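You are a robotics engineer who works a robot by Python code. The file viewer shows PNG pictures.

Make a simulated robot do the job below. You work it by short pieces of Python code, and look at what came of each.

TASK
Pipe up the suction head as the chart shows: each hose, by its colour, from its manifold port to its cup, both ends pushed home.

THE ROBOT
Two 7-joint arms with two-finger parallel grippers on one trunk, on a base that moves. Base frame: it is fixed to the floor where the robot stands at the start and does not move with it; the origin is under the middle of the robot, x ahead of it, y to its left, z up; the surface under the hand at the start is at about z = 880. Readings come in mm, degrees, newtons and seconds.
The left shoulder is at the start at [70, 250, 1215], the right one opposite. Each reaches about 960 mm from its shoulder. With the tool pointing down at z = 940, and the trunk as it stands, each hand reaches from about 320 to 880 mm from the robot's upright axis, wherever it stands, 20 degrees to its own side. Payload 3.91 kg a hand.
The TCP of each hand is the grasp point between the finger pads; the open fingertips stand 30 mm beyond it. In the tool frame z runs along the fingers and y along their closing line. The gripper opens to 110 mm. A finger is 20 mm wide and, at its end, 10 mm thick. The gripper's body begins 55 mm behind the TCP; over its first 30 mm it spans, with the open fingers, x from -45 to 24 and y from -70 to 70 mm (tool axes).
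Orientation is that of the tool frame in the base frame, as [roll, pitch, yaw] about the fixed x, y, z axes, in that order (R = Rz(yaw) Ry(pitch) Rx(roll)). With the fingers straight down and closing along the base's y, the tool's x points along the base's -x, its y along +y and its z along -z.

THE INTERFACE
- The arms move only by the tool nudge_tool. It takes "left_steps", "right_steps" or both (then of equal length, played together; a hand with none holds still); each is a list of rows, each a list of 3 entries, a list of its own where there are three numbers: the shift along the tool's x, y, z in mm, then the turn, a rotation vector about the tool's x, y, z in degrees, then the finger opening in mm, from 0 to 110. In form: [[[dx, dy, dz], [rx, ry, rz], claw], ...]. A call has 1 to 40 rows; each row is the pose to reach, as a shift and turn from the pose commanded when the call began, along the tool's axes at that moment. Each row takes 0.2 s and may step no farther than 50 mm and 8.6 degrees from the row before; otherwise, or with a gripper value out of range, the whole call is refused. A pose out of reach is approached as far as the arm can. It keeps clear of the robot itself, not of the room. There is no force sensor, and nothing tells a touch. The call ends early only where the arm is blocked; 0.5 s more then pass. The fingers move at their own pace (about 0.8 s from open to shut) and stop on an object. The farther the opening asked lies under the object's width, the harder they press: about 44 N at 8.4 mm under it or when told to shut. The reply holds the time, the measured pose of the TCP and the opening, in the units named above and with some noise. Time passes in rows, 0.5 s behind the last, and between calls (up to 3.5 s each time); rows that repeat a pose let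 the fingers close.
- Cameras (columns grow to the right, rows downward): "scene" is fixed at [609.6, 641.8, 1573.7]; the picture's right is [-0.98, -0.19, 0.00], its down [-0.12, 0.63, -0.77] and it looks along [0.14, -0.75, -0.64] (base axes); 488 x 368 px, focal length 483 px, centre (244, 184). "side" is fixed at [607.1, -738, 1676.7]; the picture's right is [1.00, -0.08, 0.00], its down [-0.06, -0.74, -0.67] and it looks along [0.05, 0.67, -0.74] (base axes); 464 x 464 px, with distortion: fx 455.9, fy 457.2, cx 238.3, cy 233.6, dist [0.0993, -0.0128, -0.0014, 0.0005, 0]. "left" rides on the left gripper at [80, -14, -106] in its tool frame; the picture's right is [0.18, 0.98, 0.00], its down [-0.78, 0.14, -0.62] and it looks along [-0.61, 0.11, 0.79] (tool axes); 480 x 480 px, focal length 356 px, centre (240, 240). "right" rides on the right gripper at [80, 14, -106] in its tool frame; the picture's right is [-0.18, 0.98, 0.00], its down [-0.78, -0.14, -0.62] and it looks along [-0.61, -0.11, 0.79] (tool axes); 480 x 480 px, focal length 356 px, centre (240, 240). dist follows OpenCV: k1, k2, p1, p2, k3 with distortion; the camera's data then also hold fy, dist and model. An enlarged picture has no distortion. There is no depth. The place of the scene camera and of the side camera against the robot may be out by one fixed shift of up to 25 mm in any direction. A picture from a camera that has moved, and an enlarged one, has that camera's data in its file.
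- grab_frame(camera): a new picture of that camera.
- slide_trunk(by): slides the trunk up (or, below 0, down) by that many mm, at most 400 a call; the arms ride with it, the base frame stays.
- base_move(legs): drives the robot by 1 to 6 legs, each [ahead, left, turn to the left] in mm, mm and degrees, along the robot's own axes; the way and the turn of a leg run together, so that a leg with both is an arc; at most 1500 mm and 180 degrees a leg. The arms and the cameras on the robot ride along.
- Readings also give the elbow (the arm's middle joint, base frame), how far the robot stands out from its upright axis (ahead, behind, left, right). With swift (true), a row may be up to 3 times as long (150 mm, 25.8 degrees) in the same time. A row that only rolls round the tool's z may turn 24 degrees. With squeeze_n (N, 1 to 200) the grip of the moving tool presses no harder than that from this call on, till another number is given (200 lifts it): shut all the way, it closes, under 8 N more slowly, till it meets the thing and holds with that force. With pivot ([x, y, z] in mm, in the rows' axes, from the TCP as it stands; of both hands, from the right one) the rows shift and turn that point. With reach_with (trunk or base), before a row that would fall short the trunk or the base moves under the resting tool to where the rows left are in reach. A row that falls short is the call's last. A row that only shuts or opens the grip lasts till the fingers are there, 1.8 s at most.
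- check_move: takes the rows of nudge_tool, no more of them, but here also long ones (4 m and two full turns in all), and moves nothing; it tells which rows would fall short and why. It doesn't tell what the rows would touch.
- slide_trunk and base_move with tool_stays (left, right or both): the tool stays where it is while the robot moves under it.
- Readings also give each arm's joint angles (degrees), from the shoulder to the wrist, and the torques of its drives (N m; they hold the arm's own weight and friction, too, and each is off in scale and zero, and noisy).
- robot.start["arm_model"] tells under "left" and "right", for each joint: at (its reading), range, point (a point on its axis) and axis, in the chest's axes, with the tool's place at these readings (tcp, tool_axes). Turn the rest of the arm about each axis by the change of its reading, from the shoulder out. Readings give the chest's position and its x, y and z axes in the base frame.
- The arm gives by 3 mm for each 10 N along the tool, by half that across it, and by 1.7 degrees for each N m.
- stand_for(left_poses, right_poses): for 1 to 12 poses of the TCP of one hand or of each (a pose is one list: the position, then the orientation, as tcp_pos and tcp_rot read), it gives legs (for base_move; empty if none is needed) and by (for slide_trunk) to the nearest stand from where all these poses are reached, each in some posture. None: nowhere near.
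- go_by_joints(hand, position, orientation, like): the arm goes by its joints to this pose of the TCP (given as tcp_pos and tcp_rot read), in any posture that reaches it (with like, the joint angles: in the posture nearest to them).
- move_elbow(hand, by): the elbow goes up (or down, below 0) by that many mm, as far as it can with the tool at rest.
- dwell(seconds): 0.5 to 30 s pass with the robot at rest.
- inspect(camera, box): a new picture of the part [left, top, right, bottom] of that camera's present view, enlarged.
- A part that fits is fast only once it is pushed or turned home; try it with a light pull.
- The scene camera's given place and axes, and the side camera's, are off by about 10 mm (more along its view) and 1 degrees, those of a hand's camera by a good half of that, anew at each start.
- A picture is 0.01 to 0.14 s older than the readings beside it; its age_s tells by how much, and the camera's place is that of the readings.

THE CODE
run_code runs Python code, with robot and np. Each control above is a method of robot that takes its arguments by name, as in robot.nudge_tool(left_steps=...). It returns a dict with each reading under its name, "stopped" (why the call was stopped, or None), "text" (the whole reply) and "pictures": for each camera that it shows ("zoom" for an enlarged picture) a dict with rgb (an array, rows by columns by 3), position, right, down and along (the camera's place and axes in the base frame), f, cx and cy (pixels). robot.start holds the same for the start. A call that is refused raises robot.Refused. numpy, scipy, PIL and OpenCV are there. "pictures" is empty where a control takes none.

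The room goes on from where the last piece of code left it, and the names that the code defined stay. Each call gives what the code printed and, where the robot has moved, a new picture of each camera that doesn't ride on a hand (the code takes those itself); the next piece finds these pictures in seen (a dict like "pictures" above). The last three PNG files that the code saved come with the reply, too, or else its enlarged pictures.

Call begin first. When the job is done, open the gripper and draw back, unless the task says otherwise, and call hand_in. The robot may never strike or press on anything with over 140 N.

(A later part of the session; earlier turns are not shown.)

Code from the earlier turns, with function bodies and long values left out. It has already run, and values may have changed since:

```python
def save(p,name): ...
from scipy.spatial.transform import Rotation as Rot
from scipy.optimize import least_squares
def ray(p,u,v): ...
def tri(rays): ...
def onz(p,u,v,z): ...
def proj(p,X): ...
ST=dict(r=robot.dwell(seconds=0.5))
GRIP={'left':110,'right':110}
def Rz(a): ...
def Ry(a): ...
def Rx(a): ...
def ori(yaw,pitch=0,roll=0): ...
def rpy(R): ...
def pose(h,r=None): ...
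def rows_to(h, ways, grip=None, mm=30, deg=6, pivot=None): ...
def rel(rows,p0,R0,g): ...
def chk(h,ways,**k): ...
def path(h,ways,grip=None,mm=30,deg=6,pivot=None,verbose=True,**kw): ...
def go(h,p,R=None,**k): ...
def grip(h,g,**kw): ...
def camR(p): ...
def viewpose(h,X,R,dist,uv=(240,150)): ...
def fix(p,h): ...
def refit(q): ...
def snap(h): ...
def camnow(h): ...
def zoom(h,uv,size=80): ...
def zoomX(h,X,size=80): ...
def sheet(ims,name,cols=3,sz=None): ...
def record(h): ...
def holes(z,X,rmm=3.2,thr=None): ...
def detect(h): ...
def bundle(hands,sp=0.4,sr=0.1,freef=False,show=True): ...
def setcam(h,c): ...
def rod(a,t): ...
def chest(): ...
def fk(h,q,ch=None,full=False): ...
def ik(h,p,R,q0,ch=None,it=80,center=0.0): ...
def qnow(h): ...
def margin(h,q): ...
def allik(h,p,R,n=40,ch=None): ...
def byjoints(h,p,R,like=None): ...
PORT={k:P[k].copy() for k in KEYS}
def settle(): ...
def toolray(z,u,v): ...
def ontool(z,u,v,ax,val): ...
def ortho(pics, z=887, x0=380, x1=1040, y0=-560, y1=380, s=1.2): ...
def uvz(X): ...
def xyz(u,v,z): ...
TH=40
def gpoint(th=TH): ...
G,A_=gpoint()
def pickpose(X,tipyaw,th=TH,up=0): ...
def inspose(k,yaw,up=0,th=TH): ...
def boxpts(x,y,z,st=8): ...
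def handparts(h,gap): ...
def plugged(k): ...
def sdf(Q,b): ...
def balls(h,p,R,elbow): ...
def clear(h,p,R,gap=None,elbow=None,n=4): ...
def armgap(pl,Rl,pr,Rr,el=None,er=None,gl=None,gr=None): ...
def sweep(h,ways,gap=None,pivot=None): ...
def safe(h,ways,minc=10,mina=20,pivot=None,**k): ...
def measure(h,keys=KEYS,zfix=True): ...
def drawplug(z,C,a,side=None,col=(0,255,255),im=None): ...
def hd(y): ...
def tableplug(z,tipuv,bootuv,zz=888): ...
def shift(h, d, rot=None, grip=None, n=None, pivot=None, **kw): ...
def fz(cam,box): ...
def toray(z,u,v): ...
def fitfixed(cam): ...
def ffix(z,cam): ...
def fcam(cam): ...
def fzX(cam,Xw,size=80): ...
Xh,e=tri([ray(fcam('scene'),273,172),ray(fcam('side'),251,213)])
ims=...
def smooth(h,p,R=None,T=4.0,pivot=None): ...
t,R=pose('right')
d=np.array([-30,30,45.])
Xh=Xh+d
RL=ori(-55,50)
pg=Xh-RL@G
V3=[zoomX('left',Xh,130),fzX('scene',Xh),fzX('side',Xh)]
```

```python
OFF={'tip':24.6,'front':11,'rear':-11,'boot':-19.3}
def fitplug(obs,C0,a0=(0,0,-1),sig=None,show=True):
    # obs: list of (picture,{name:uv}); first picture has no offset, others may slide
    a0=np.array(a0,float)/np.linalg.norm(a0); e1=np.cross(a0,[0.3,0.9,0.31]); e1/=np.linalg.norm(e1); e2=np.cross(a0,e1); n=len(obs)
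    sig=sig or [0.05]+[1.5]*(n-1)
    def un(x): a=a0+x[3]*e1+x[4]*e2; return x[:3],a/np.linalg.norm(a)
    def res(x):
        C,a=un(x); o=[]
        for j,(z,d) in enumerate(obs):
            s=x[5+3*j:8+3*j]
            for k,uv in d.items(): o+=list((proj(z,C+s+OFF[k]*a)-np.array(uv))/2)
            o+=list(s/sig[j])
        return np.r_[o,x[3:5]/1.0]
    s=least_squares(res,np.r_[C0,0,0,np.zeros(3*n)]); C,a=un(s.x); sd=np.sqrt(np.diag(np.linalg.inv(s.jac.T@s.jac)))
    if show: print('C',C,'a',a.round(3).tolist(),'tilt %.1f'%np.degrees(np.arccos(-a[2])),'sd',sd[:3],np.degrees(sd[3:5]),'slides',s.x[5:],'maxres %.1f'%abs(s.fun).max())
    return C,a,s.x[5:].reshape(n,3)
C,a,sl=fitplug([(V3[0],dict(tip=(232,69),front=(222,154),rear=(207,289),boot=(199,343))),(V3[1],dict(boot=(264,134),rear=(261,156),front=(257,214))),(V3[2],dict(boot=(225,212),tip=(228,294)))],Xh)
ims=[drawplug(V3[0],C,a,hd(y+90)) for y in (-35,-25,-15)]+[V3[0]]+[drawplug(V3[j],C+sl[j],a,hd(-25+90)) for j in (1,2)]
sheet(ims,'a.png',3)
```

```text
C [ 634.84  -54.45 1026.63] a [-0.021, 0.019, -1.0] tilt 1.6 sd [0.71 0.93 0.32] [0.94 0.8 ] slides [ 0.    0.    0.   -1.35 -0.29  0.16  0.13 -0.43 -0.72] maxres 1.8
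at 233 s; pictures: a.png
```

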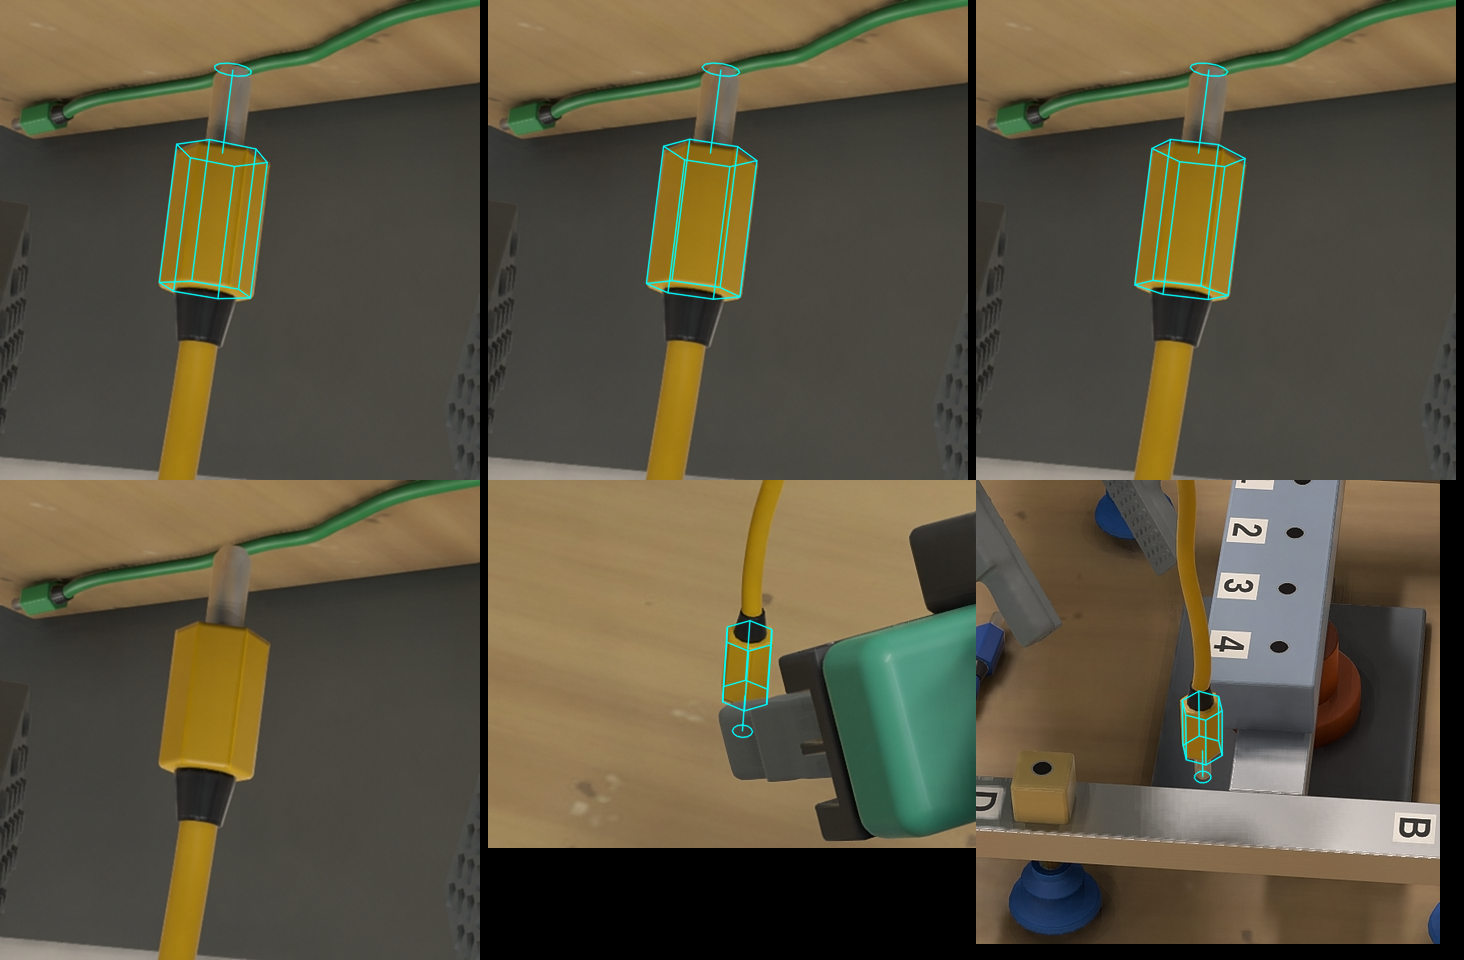

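```python
DN=np.array([-np.sin(np.radians(TH)),0,np.cos(np.radians(TH))]); G2=18.2*A_+17*DN
def airpose(C,a,yaw,g=None):
    R=ori(yaw,90-TH); a0=R@A_; ax=np.cross(a0,a); R=Rot.from_rotvec(ax/max(np.linalg.norm(ax),1e-9)*np.arcsin(np.linalg.norm(ax))).as_matrix()@R
    return C-R@(G2 if g is None else g),R
p,R=airpose(C,a,-27)
safe('left',[(p-R[:,2]*25-hd(-27)*25,R),(p,R)],grip=36,mm=12); settle()
V3=[zoomX('left',C,130),fzX('scene',C),fzX('side',C)]
t,R=pose('left'); Cg=t+R@G2
sheet([drawplug(v,Cg,R@A_,R[:,1]) for v in V3],'a.png',3)
```

```text
clear (73.1, 'tip', 'barBD', 6) arms 145.4
left at [ 620.3  -44.4 1044.9] err 2.7 mm 0.2 deg gap 36.4 q [69.8, 17.0, -85.1, 116.1, 26.0, -80.4, 71.0] elbow [515.5, 387.8, 1131.0]
at 237 s; pictures: scene, side, a.png
```

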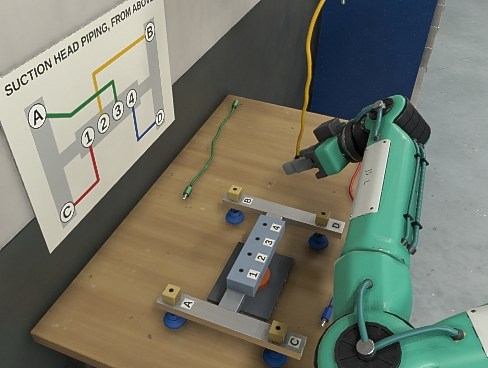

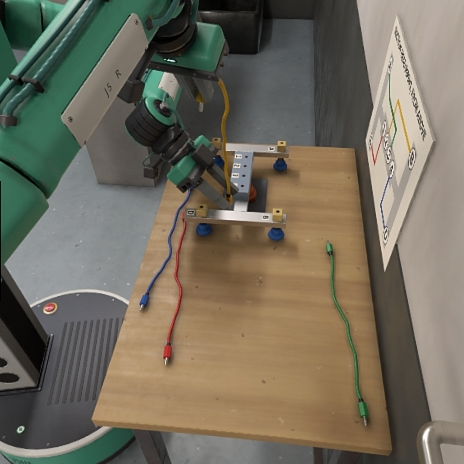

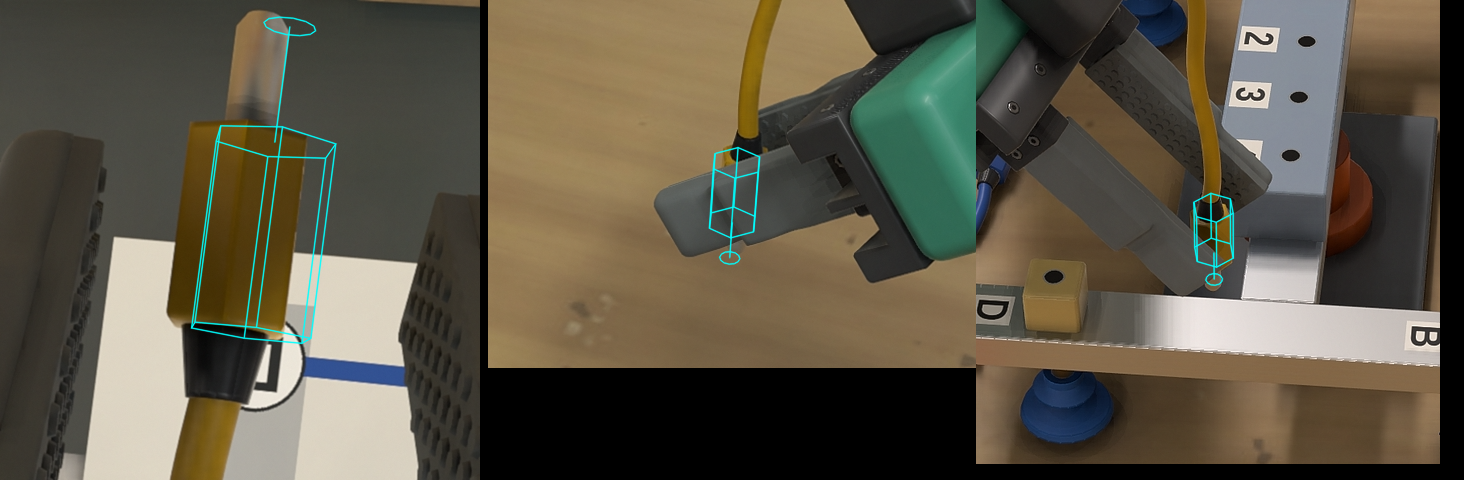

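```python
def atdepth(z,uv,Xw):
    o,d=ray(z,*uv); return o+d*((np.array(Xw)-o)@z['along'])/(d@z['along'])
d=(atdepth(V3[0],(263,13),Cg+24.6*R@A_)-(Cg+24.6*R@A_)+atdepth(V3[0],(216,397),Cg-19.3*R@A_)-(Cg-19.3*R@A_))/2; print(d)
shift('left',d,grip=24); grip('left',0); settle()
V3=[zoomX('left',C,130),fzX('scene',C),fzX('side',C)]
t,R=pose('left'); Cg=t+R@G2
sheet([drawplug(v,Cg,R@A_,R[:,1]) for v in V3],'a.png',3)
```

```text
[-1.12 -2.85 -0.86]
left at [ 619.   -46.5 1044.4] miss [-0.18  0.75  0.46] rot miss [0.16 0.03 0.15] gap 24.3 
left gap 13.5 None
at 238 s; pictures: scene, side, a.png
```

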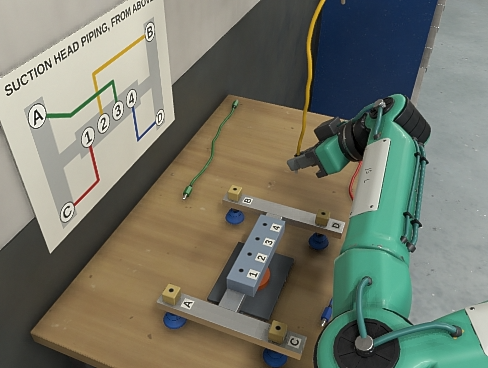

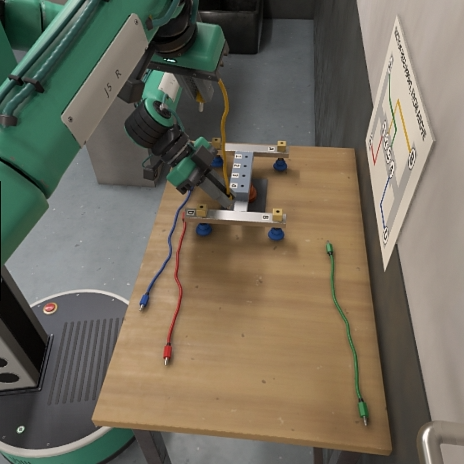

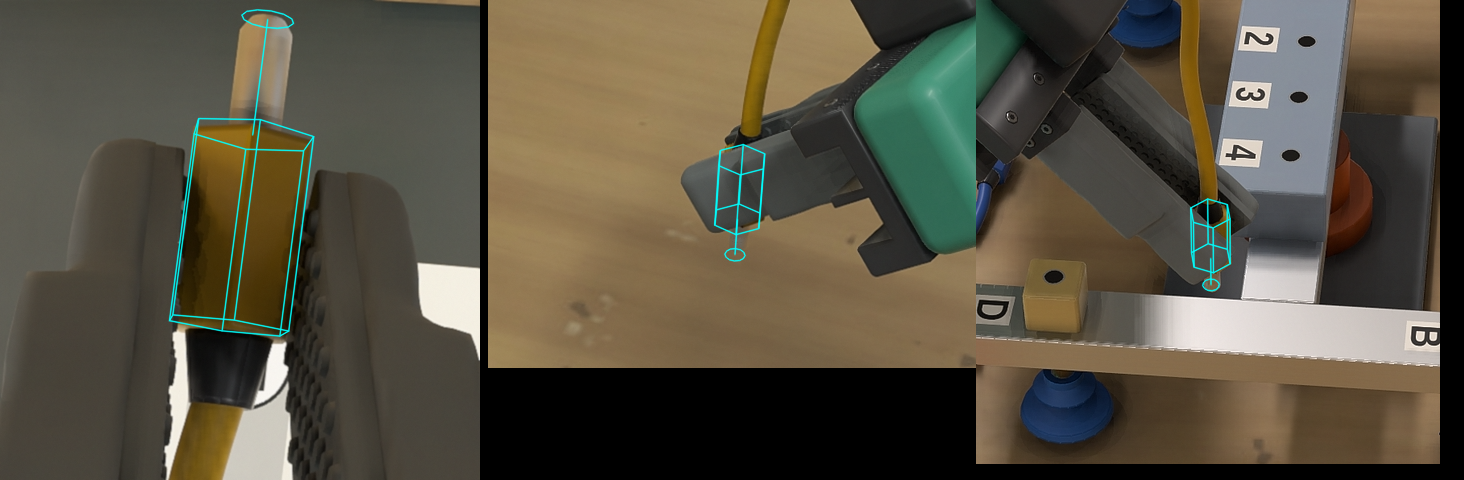

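```python
INH={'left':(G2.copy(),A_.copy()),'right':(G.copy(),A_.copy())}
def plugnow(h): t,R=pose(h); return t+R@INH[h][0],R@INH[h][1]
def plugpose(h,C,yaw,a=(0,0,-1.)):
    R=ori(yaw,90-TH); a0=R@INH[h][1]; a=np.array(a,float); ax=np.cross(a0,a); s=np.linalg.norm(ax)
    R=Rot.from_rotvec(ax/max(s,1e-9)*np.arcsin(s)).as_matrix()@R
    return np.array(C,float)-R@INH[h][0],R
def hover(h,k,yaw,up): return plugpose(h,PORT[k]+[0,0,OFF['tip']+up],yaw)
def dual(ways,mm=15,deg=4,minc=8,mina=25,run=True,maxd=None):
    cur={h:pose(h) for h in ('left','right')}; st={h:cur[h] for h in cur}; rows={h:[] for h in cur}
    for wl,wr in ways:
        w={'left':wl or cur['left'],'right':wr or cur['right']}
        rv={h:Rot.from_matrix(cur[h][1].T@w[h][1]).as_rotvec() for h in w}
        n=int(max([1]+[np.ceil(np.linalg.norm(np.array(w[h][0])-cur[h][0])/mm) for h in w]+[np.ceil(np.degrees(np.linalg.norm(rv[h]))/deg) for h in w]))
        for h in w:
            for i in range(1,n+1): rows[h].append((cur[h][0]+(np.array(w[h][0])-cur[h][0])*i/n,cur[h][1]@Rot.from_rotvec(rv[h]*i/n).as_matrix()))
            cur[h]=rows[h][-1]
    N=len(rows['left']); q={h:qnow(h) for h in cur}; worst=[];ag=[];ds=[]
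    for i in range(N):
        e={}
        for h in q:
            q2=ik(h,*rows[h][i],q[h]); q[h]=q[h] if q2 is None else q2; e[h]=fk(h,q[h],full=True)[2][3]; worst.append(clear(h,*rows[h][i],None,e[h],1)[0]+(h,i))
        ag.append(armgap(*rows['left'][i],*rows['right'][i],e['left'],e['right']))
        ds.append(np.linalg.norm(np.subtract(*[rows[h][i][0]+rows[h][i][1]@(INH[h][0]-19*INH[h][1]) for h in q])))
    sub=list(range(N))[::-max(1,int(np.ceil(N/40)))][::-1]
    c=robot.check_move(**{h+'_steps':rel([rows[h][i] for i in sub],*st[h],GRIP[h]) for h in q})['text']
    print(N,'rows; clear',min(worst),'arms',min(ag),'boot distance %.0f..%.0f'%(min(ds),max(ds)),c[:250])
    if not run or not c.startswith('every') or min(worst)[0]<minc or min(ag)<mina or (maxd and max(ds)>maxd): print('NOT RUN'); return False
    for i in range(0,N,40):
        r=robot.nudge_tool(**{h+'_steps':rel(rows[h][i:i+40],*st[h],GRIP[h]) for h in q}); ST['r']=r
        st={h:rows[h][i:i+40][-1] for h in q}; er=[round(np.linalg.norm(pose(h)[0]-st[h][0]),1) for h in q]
        if r['stopped'] or max(er)>6: print('!!',r['stopped'],er,r['text'][:300]); return False
    for h in q: print(h,pose(h)[0],r[h+'_joint angles'],r[h+'_finger_gap'])
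    return True
dual([(plugpose('left',(650,20,1040),-25),plugpose('right',(700,-130,1170),65)),(hover('left','2',-22,20),hover('right','B',62,45))],maxd=315)
settle()
def views(k,hs=('left','right'),up=15,size=(100,80),name='a.png',draw=None):
    Xw=PORT[k]+[0,0,up]; V=[zoomX(h,Xw,size[0] if j==0 else size[1]) for j,h in enumerate(hs)]+[fzX('scene',Xw),fzX('side',Xw)]
    sheet(V,name,2 if len(V)==4 else 3); return V
V=views('2',up=25,size=(130,80))
```

```text
24 rows; clear (35.9, 'tip', 'manifold', 'left', 23) arms 127.7 boot distance 169..281 every row is in reach
left [ 669.5  124.8 1032.4] [68.3, 41.5, -83.3, 121.7, 27.6, -66.7, 65.9] 13.5
right [ 731.2  -52.6 1048.9] [88.3, 44.6, -101.5, 101.7, 93.6, -27.9, -9.5] 13.2
at 245 s; pictures: scene, side, a.png
```

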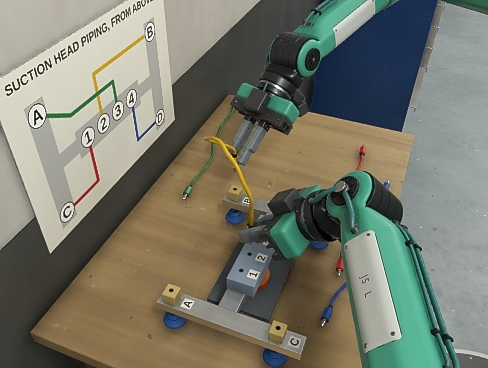

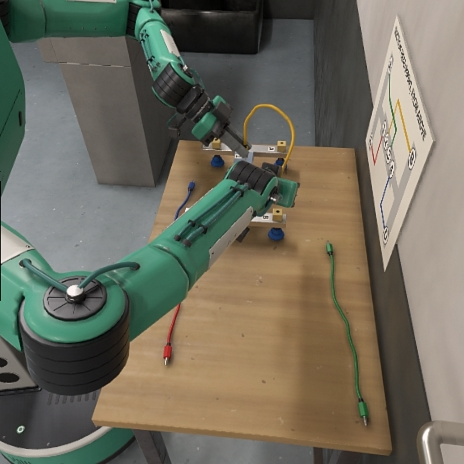

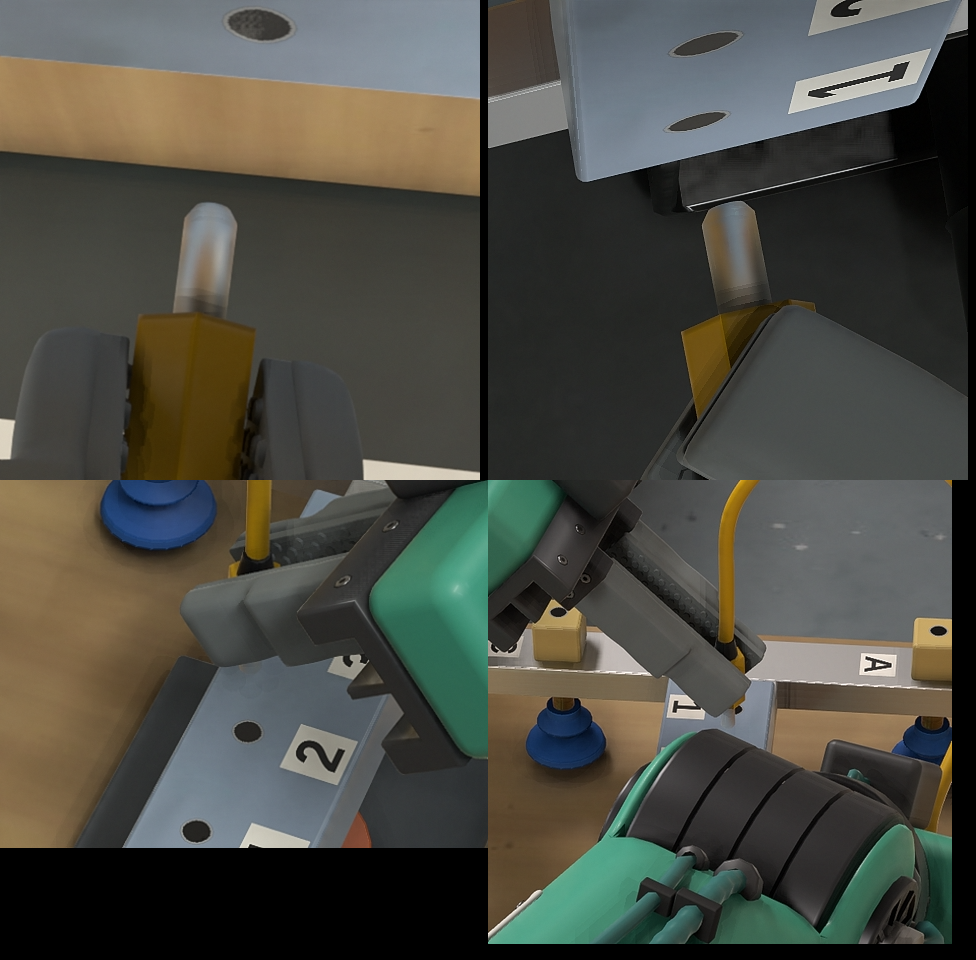

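```python
def anchor(z,k,uv):
    z=dict(z); o,d=ray(z,*uv); v=PORT[k]-o; s=v-d*(v@d); z['position']=o+s; z['slide']=s; return z
def axis_from(lines):
    N=[np.cross(ray(z,*a)[1],ray(z,*b)[1]) for z,a,b in lines]; N=[n/np.linalg.norm(n) for n in N]
    a=np.linalg.svd(np.array(N))[2][-1]; a=a*np.sign(-a[2]); print('axis',a.round(3).tolist(),'tilt %.1f'%np.degrees(np.arccos(-a[2]))); return a
def tiprel(k,items):
    zs_=[anchor(z,k,hu) for z,hu,tu in items]; X,e=tri([ray(z,*it[2]) for z,it in zip(zs_,items)])
    print('tip-hole',X-PORT[k],'res',np.array(e),'slides',[z['slide'] for z in zs_]); return X-PORT[k]
d=tiprel('2',[(V[0],(260,24),(211,205)),(V[1],(218,44),(238,204))])
a=axis_from([(V[0],(210,220),(201.3,312)),(V[1],(240.5,217),(257.5,308))])
def tippv(h): return INH[h][0]+OFF['tip']*INH[h][1]
shift('left',np.array([0,0,3])-d,pivot=tippv('left'),n=4)
V=views('2',up=8,size=(80,80))
```

```text
tip-hole [ 0.38 -3.22 21.04] res [0.07 0.07] slides [array([0.26, 0.62, 0.16]), array([ 1.44, -0.21, -0.16])]
axis [0.013, -0.037, -0.999] tilt 2.3
left at [ 670.5  131.3 1013.9] miss [ 1.38  3.28 -0.46] rot miss [0. 0. 0.] gap 13.5
at 246 s; pictures: scene, side, a.png
```

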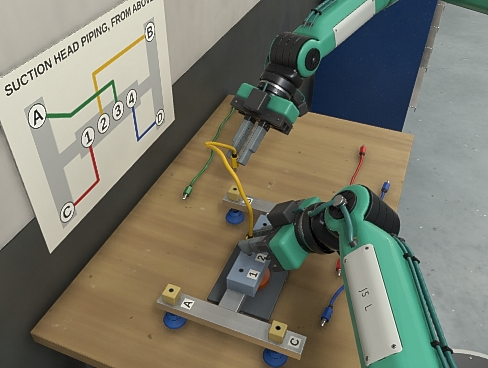

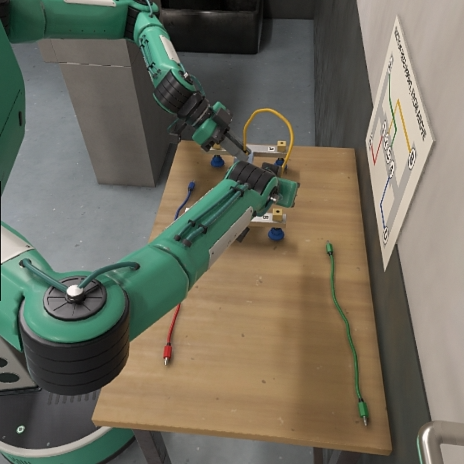

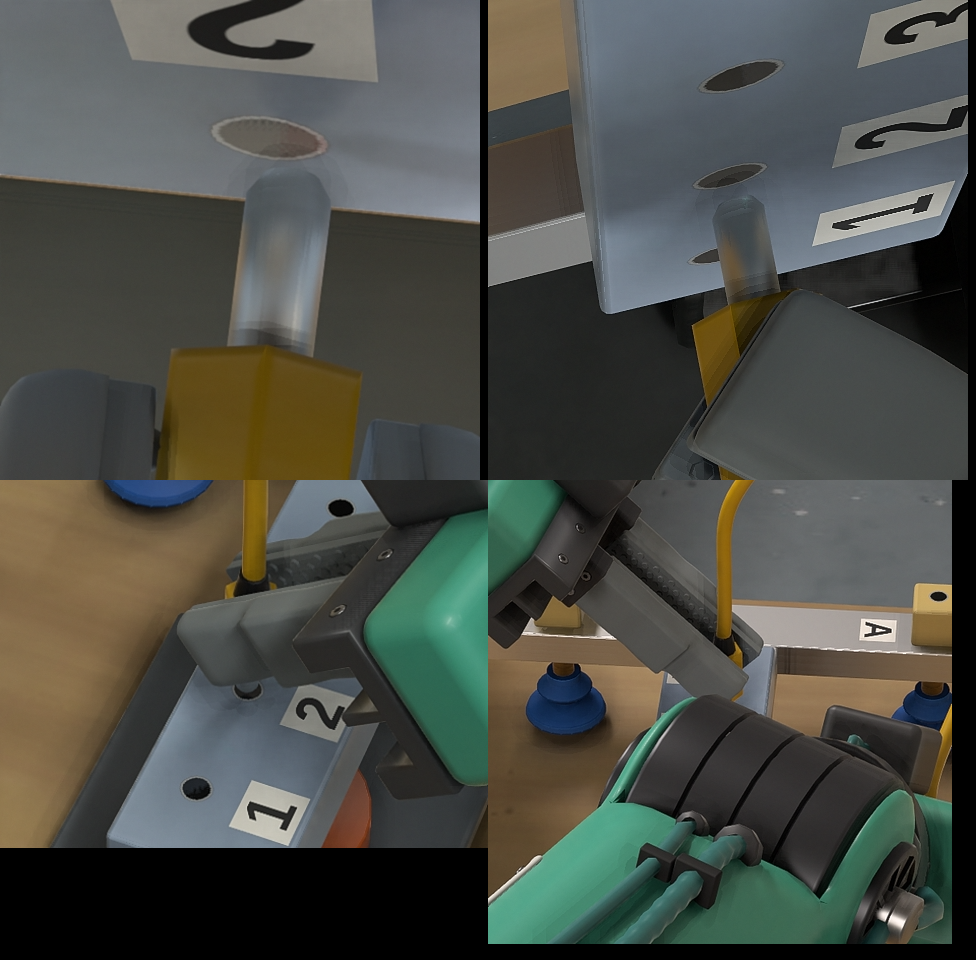

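```python
d=tiprel('2',[(V[0],(269,138),(291,172)),(V[1],(242,176),(249,198))])
a=axis_from([(V[0],(288,207),(271,351)),(V[1],(251.5,210),(267,297.5))])
def upright(a): return np.degrees(np.cross(a,[0,0,-1.]))
shift('left',np.array([0,0,2.5])-d,rot=upright(a),pivot=tippv('left'),n=3)
ST['r']=robot.dwell(seconds=1.5); print(pose('left')[0])
def two(k,h,up=6,size=80,name='a.png'):
    o='left' if h=='right' else 'right'; Xw=PORT[k]+[0,0,up]; V=[zoomX(h,Xw,size),zoomX(o,Xw,80)]; sheet(V,name,2); return V
V=two('2','left')
```

```text
tip-hole [-0.14  1.97  2.41] res [0.02 0.02] slides [array([-0.49, -1.11, -0.35]), array([ 1.44, -0.21, -0.16])]
axis [0.008, -0.012, -1.0] tilt 0.8
left at [ 671.7  127.3 1013.5] miss [ 0.73 -1.53 -0.68] rot miss [-0.07 -0.15  0.03] gap 13.5 
[ 671.7  127.3 1013.5]
at 249 s; pictures: scene, side, a.png
```

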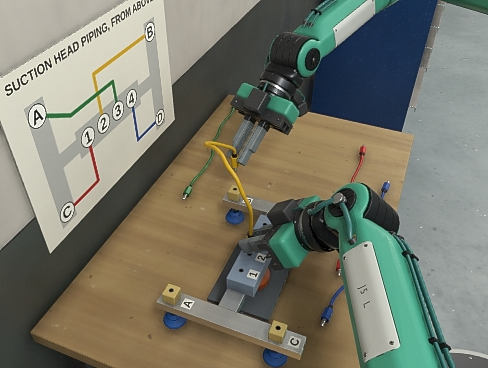

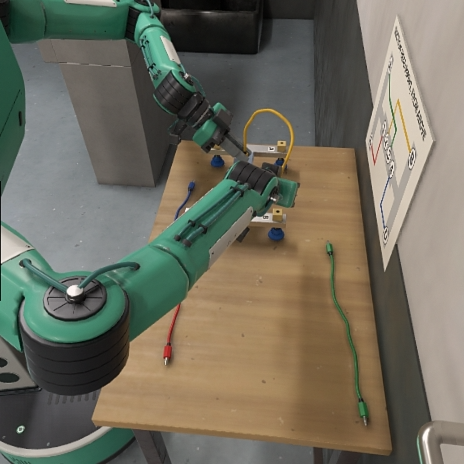

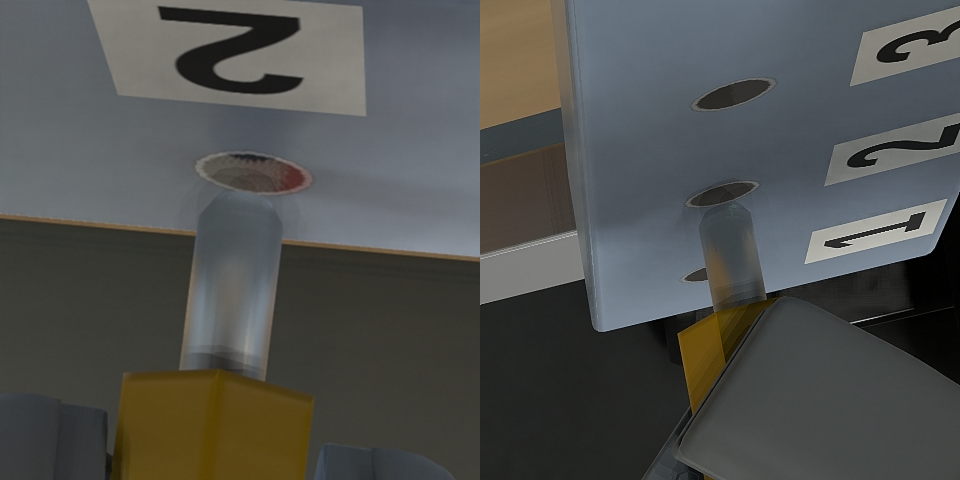

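```python
d=tiprel('2',[(V[0],(254,173),(243,197)),(V[1],(242,194),(243,207))])
shift('left',np.array([-d[0]*0.7,-d[1]*0.7,-d[2]-5]),n=6); settle()
V=two('2','left'); print(ST['r']['left_joint torques'])
```

```text
tip-hole [ 0.05 -0.59  1.75] res [0.04 0.04] slides [array([-0.42, -0.28, -0.9 ]), array([ 1.44, -0.21, -0.16])]
left at [ 669.6  128.2 1006.6] miss [-2.07  0.49 -0.15] rot miss [-0.02 -0.21  0.08] gap 13.5 
[17.93, 2.54, 9.57, 1.81, -0.44, 0.39, -0.14]
at 251 s; pictures: scene, side, a.png
```

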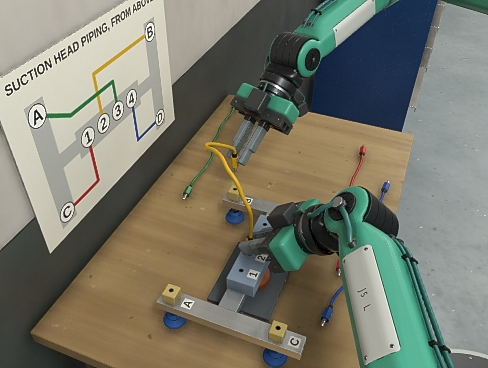

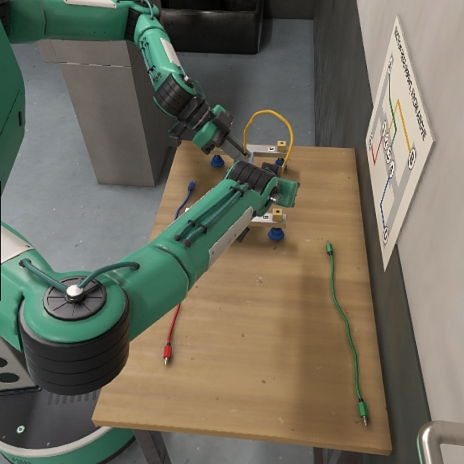

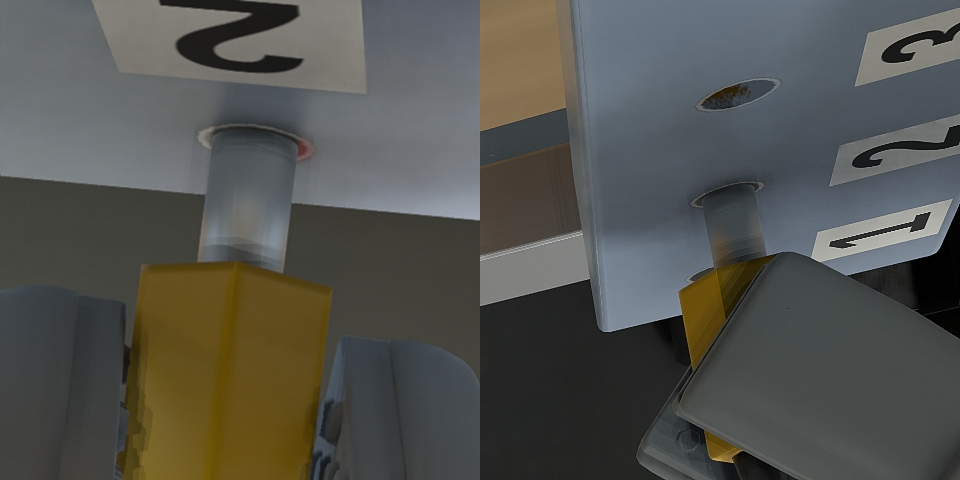

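```python
def torq(h,n=3):
    T=[]
    for _ in range(n): settle(); T.append(ST['r'][h+'_joint torques'])
    return np.mean(T,0)
def force(h,T0,T=None):
    T=torq(h) if T is None else T; p,R,pts_,axs=fk(h,qnow(h),full=True); c=p+R@INH[h][0]
    J=np.cross(axs,(c-pts_)/1000); w=1/np.array([.6,.6,.4,.4,.12,.12,.1])
    return np.linalg.lstsq(J*w[:,None],(T-T0)*w,rcond=None)[0]   # force that the hand exerts
T0=torq('left'); ims=[]
for dz in (6,4):
    shift('left',[0,0,-dz],n=5); print('F',force('left',T0)); ims+=two('2','left')
sheet(ims,'a.png',2)
```

```text
left at [ 668.6  127.9 1002.7] miss [-0.9 -0.2  2.4] rot miss [0. 0. 0.] gap 13.5 
F [ 1.85  0.31 -2.94]
left at [ 670.2  128.5 1001.5] miss [1.5 0.6 3. ] rot miss [-0.17 -0.25 -0.08] gap 13.5 
F [ 2.1  -0.93 -7.93]
at 258 s; pictures: scene, side, a.png
```

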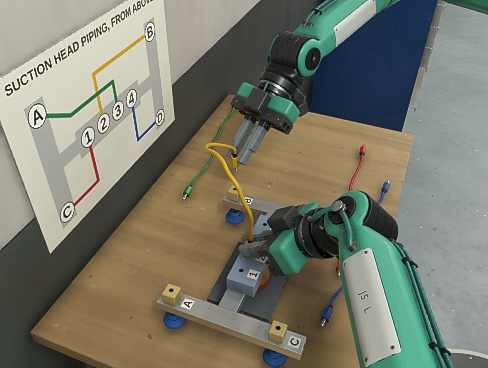

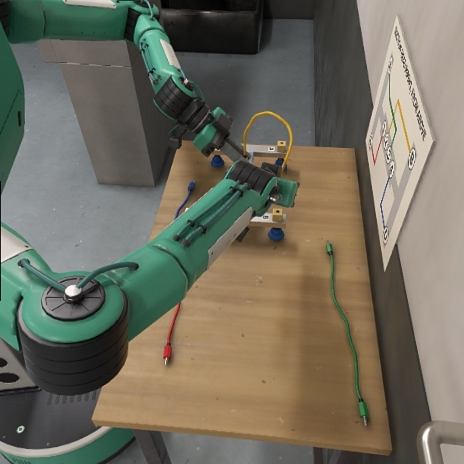

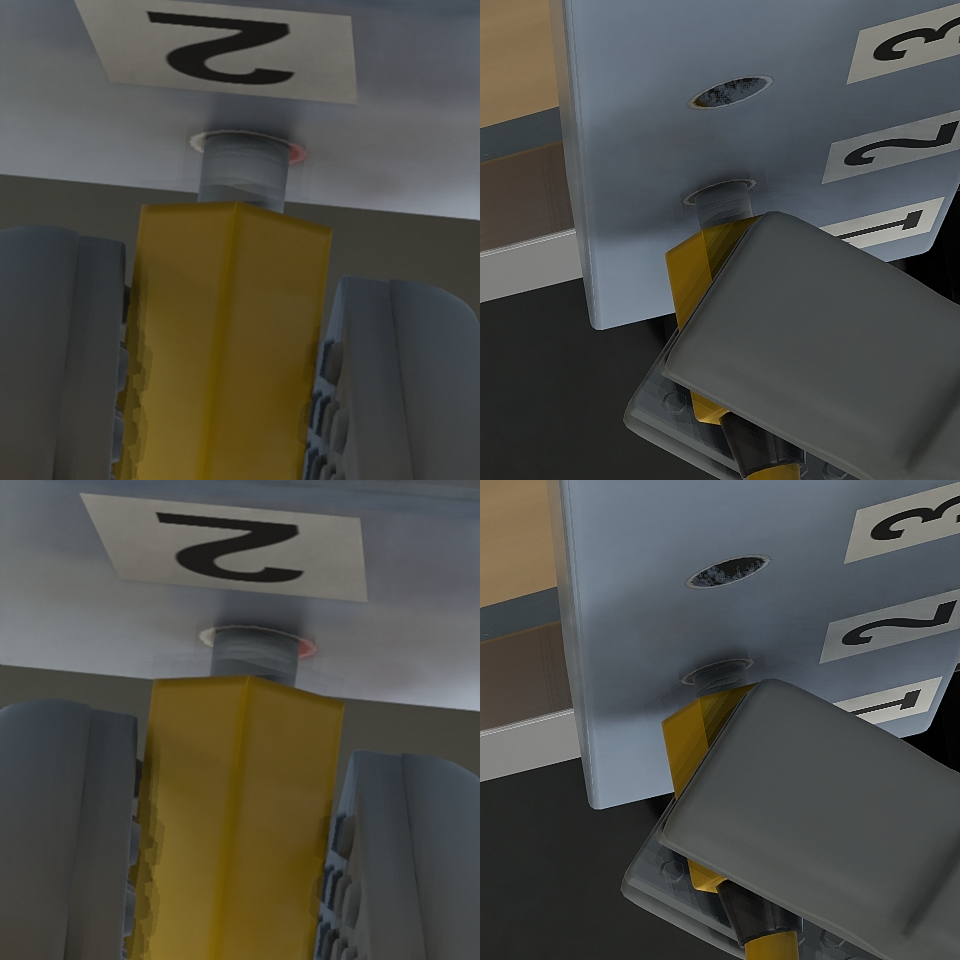

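```python
ims=[]
for dz in (4,3):
    shift('left',[0,0,-dz],n=5); print('F',force('left',T0)); ims+=two('2','left')
sheet(ims,'a.png',2)
```

```text
left at [670.1 128.9 995.7] miss [-0.1  0.4 -1.8] rot miss [ 0.02 -0.12 -0.02] gap 13.5 
F [-0.24 -0.57 -7.15]
left at [670.  128.9 995.3] miss [-0.1  0.   2.6] rot miss [-0.12 -0.28  0.1 ] gap 13.5 
F [  0.43  -1.29 -11.99]
at 263 s; pictures: scene, side, a.png
```

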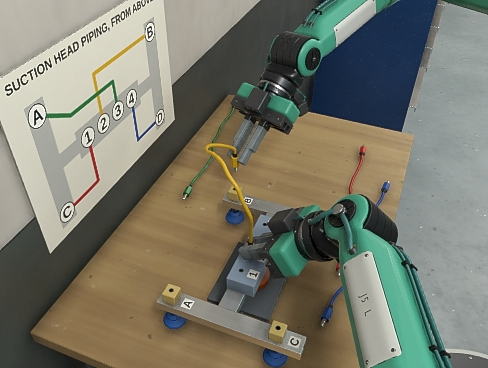

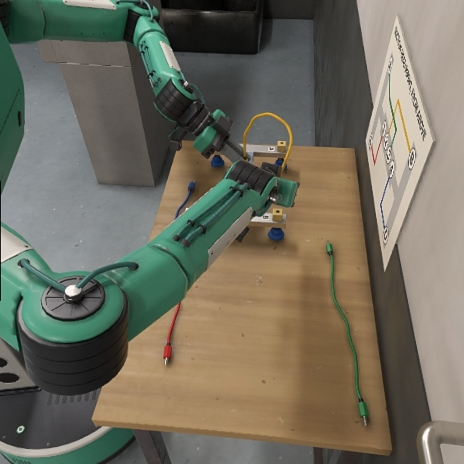

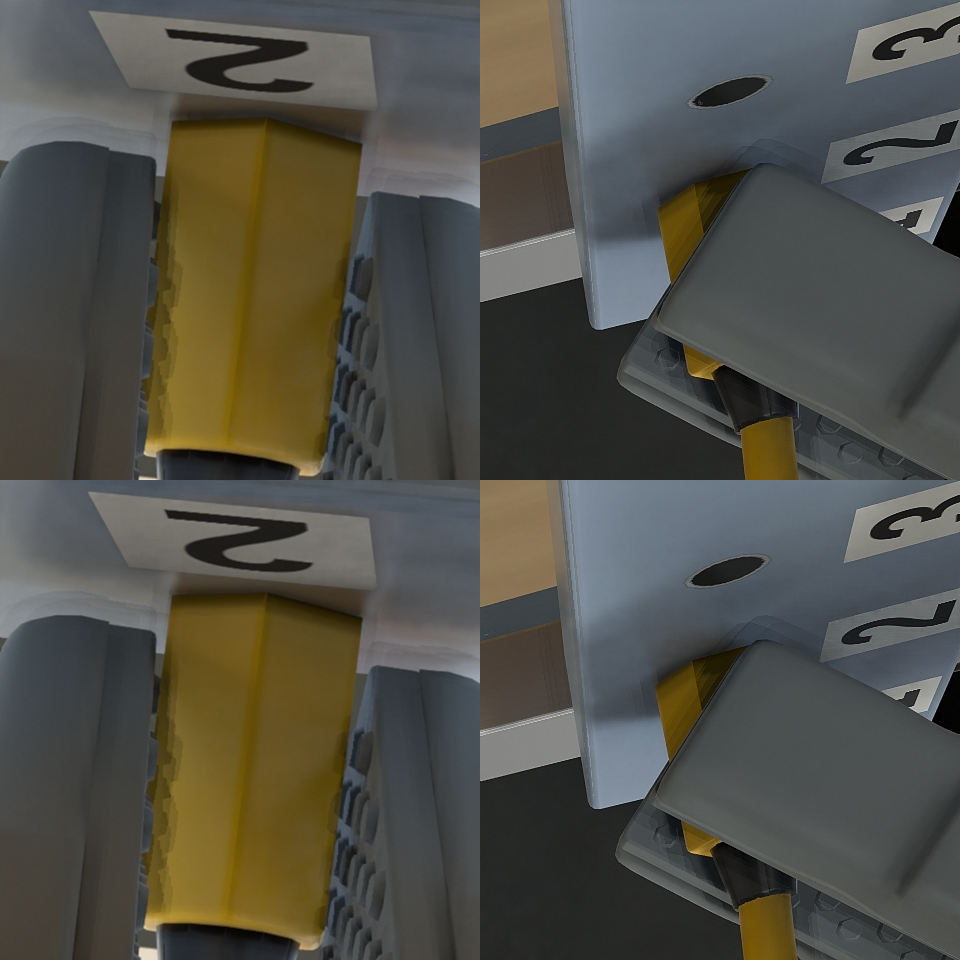

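```python
ims=[]
for dz in (-3,9,4):
    shift('left',[0,0,dz],n=5); print('F',force('left',T0)); ims+=two('2','left')
sheet(ims[0::2]+ims[1::2],'a.png',3)
```

```text
left at [669.9 129.  995.2] miss [-0.1  0.1  2.9] rot miss [-0.04 -0.09 -0.  ] gap 13.5 
F [  0.25  -1.5  -15.54]
left at [670.4 128.8 995.4] miss [ 0.5 -0.2 -8.8] rot miss [0.35 0.83 0.  ] gap 13.5 
F [-0.76  0.45  0.15]
left at [670.  128.2 997.1] miss [-0.4 -0.6 -2.3] rot miss [ 0.09  0.72 -0.23] gap 13.5 
F [ 2.3   0.83 10.95]
at 272 s; pictures: scene, side, a.png
```

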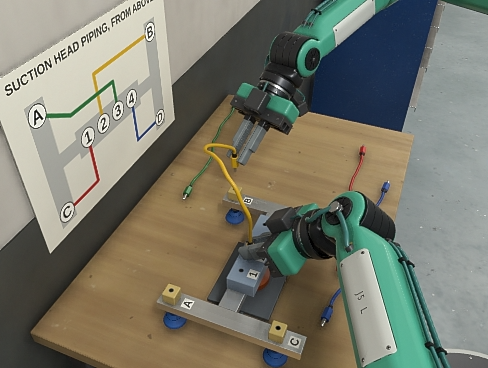

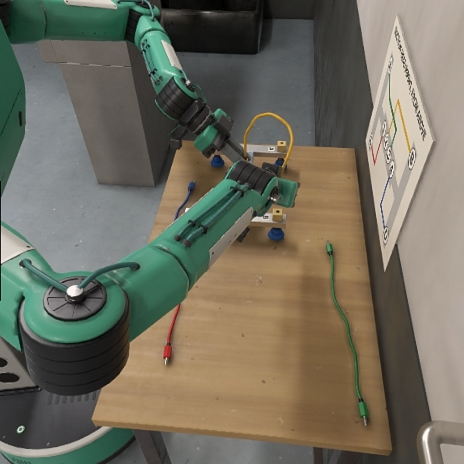

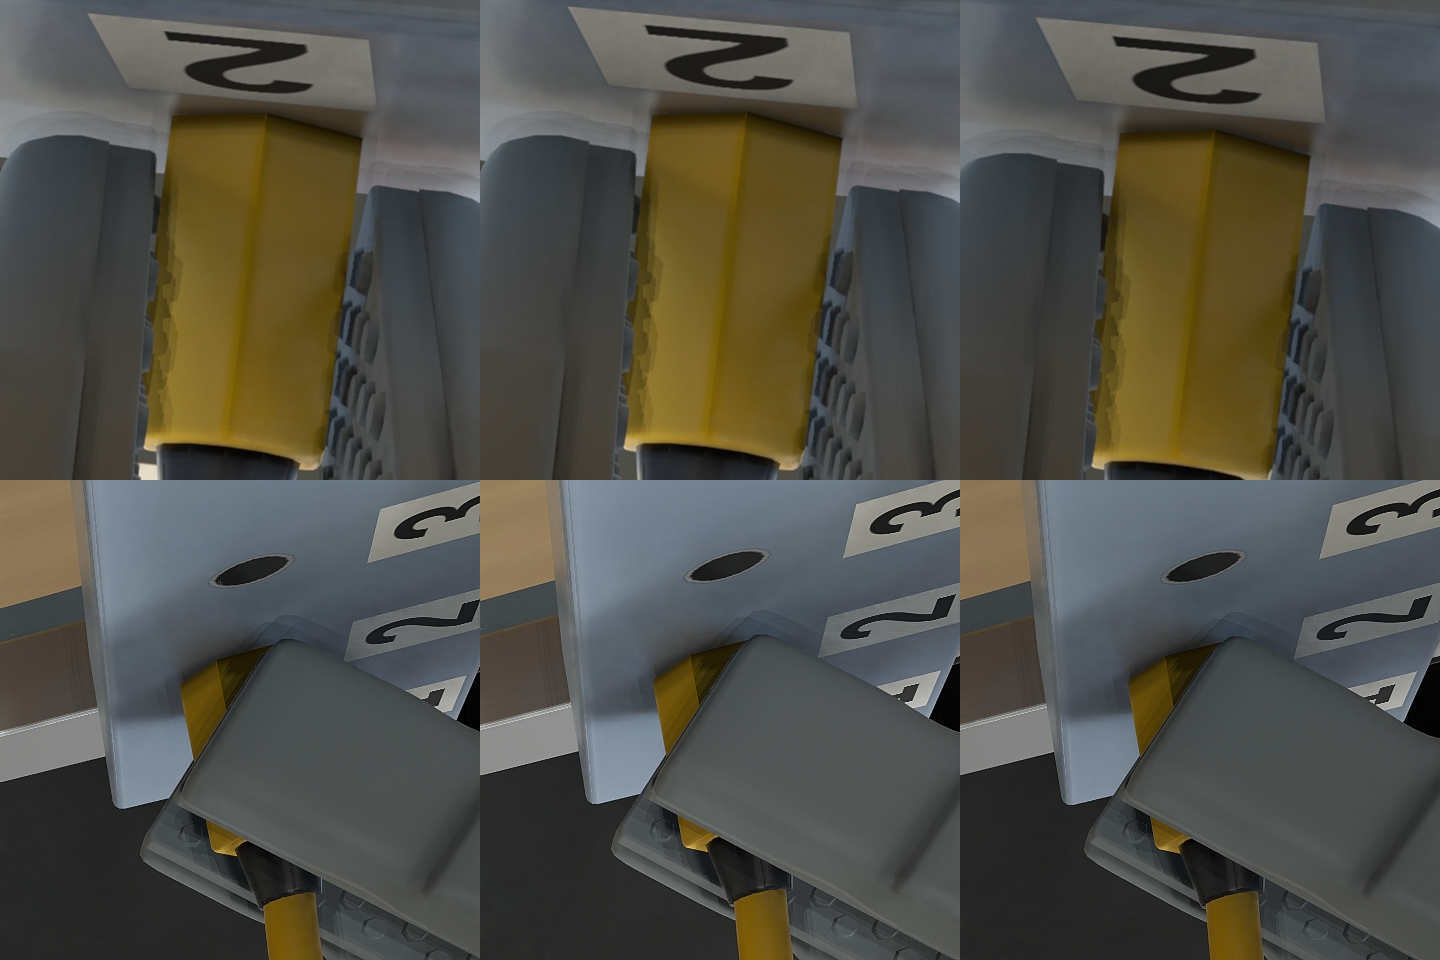

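```python
def release(h,k,down=5,g=24,back=45):
    shift(h,[0,0,-down],n=3); grip(h,g); plugged(k); t,R=pose(h); shift(h,-R[:,2]*back,n=6)
release('left','2')
R=ori(-35,42); p=viewpose('left',PORT['B'],R,270,(240,120)); print(p)
t,R0_=pose('left')
safe('left',[(t-hd(-22)*30,R0_),(p,R)],grip=60)
go('right',*hover('right','B',62,12),mm=10); settle()
V=two('B','right',up=12,size=110)
```

```text
left at [669.5 128.2 996.9] miss [-0.5  0.   4.8] rot miss [-0.09 -0.72  0.23] gap 13.5 
left gap 24.2 None
left at [ 639.8  139.4 1023. ] miss [ 1.73 -0.57 -1.62] rot miss [-0.06  0.02 -0.08] gap 24.2 
[ 652.11   21.99 1066.68]
clear (22.6, 'tip', 'plug2', 5) arms 40.4
left at [ 650.9   22.5 1066.7] err 1.3 mm 0.2 deg gap 59.6 q [76.1, 28.4, -83.5, 116.5, 44.7, -70.1, 56.5] elbow [500.2, 463.9, 1180.4]
right at [ 731.4  -55.5 1016.3] err 1.1 mm 0.4 deg gap 13.2 q [85.2, 43.9, -103.0, 100.4, 90.3, -25.0, -8.9] elbow [449.0, -472.6, 1243.6]
at 278 s; pictures: scene, side, a.png
```

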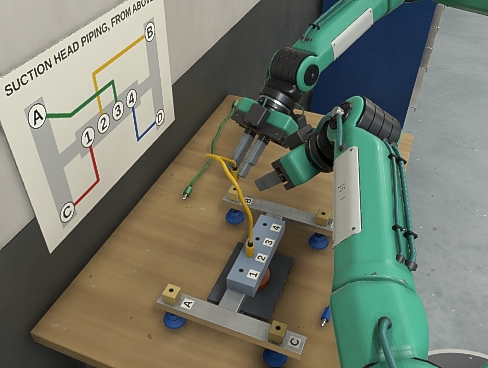

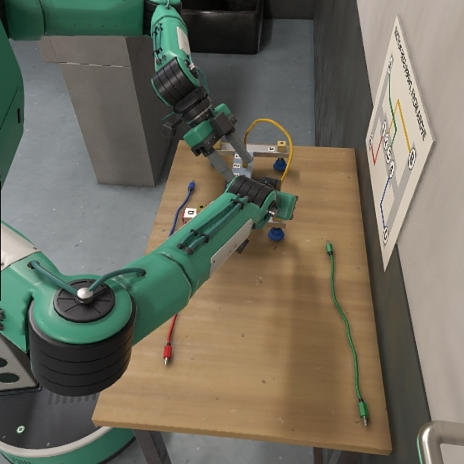

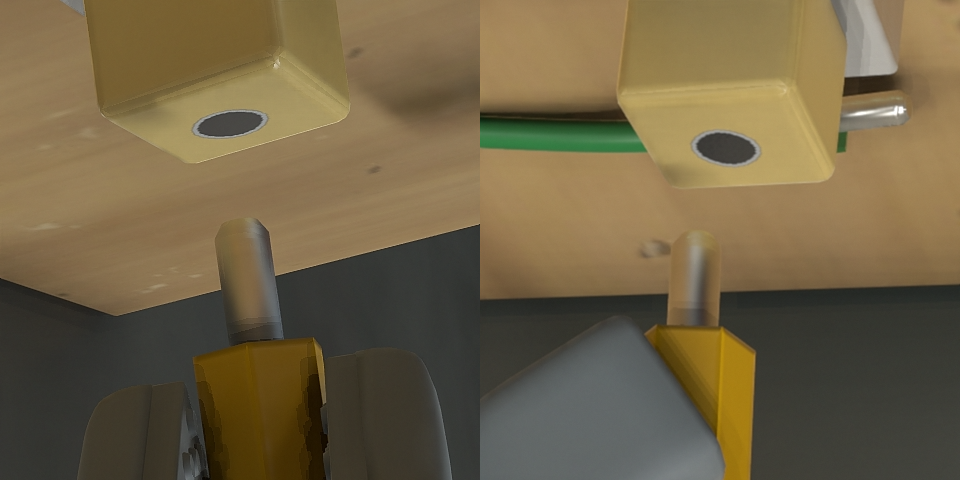

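```python
d=tiprel('B',[(V[0],(230,124),(240,221)),(V[1],(246,149),(215,236))])
a=axis_from([(V[0],(243,240),(256,338)),(V[1],(215,255),(213,324))])
def setinh(h,k,d,a):
    t,R=pose(h); tipw=PORT[k]+d-V[0].get('slide',0); new=(R.T@(tipw-OFF['tip']*a-t),R.T@a); print('in hand',new,'was',INH[h]); return new
setinh('right','B',d,a)
shift('right',np.array([0,0,3])-d,rot=upright(a),pivot=tippv('right'),n=5); ST['r']=robot.dwell(seconds=1)
V=two('B','right')
```

```text
tip-hole [-1.07 -2.25 11.56] res [0. 0.] slides [array([ 0.85, -0.25,  0.69]), array([0.24, 0.33, 0.08])]
axis [-0.049, -0.067, -0.997] tilt 4.8
in hand (array([-0.54, -0.52, 29.23]), array([0.81, 0.01, 0.58])) was (array([-0.92,  0.  , 29.79]), array([0.77, 0.  , 0.64]))
right at [ 729.7  -56.2 1007.9] miss [-0.99 -0.14  1.72] rot miss [ 0.22 -0.21  0.17] gap 13.2
at 281 s; pictures: scene, side, a.png
```

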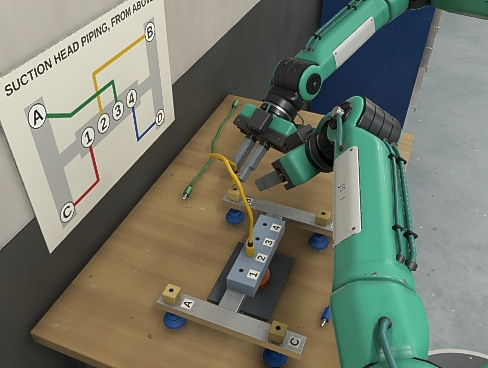

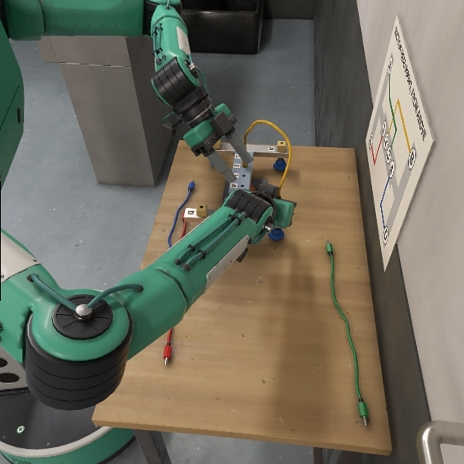

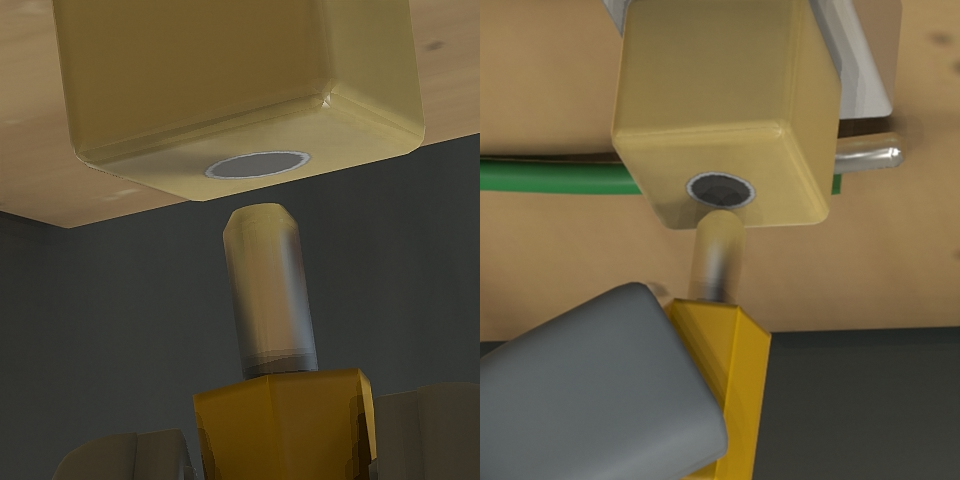

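```python
d=tiprel('B',[(V[0],(258,165),(257,208)),(V[1],(241,190),(240,218))])
a=axis_from([(V[0],(260.5,232),(281,372)),(V[1],(240,235),(234,300))])
shift('right',np.array([-d[0]*0.8,-d[1]*0.8,-d[2]+1]),n=3); T0=torq('right'); ims=two('B','right')
```

```text
tip-hole [ 0.61 -0.05  3.29] res [0.05 0.05] slides [array([ 1.58, -1.15, -0.42]), array([0.24, 0.2 , 0.19])]
axis [0.001, -0.025, -1.0] tilt 1.4
right at [ 730.5  -56.4 1005.4] miss [ 1.29 -0.04 -0.21] rot miss [0. 0. 0.] gap 13.2
at 283 s; pictures: scene, side, a.png
```

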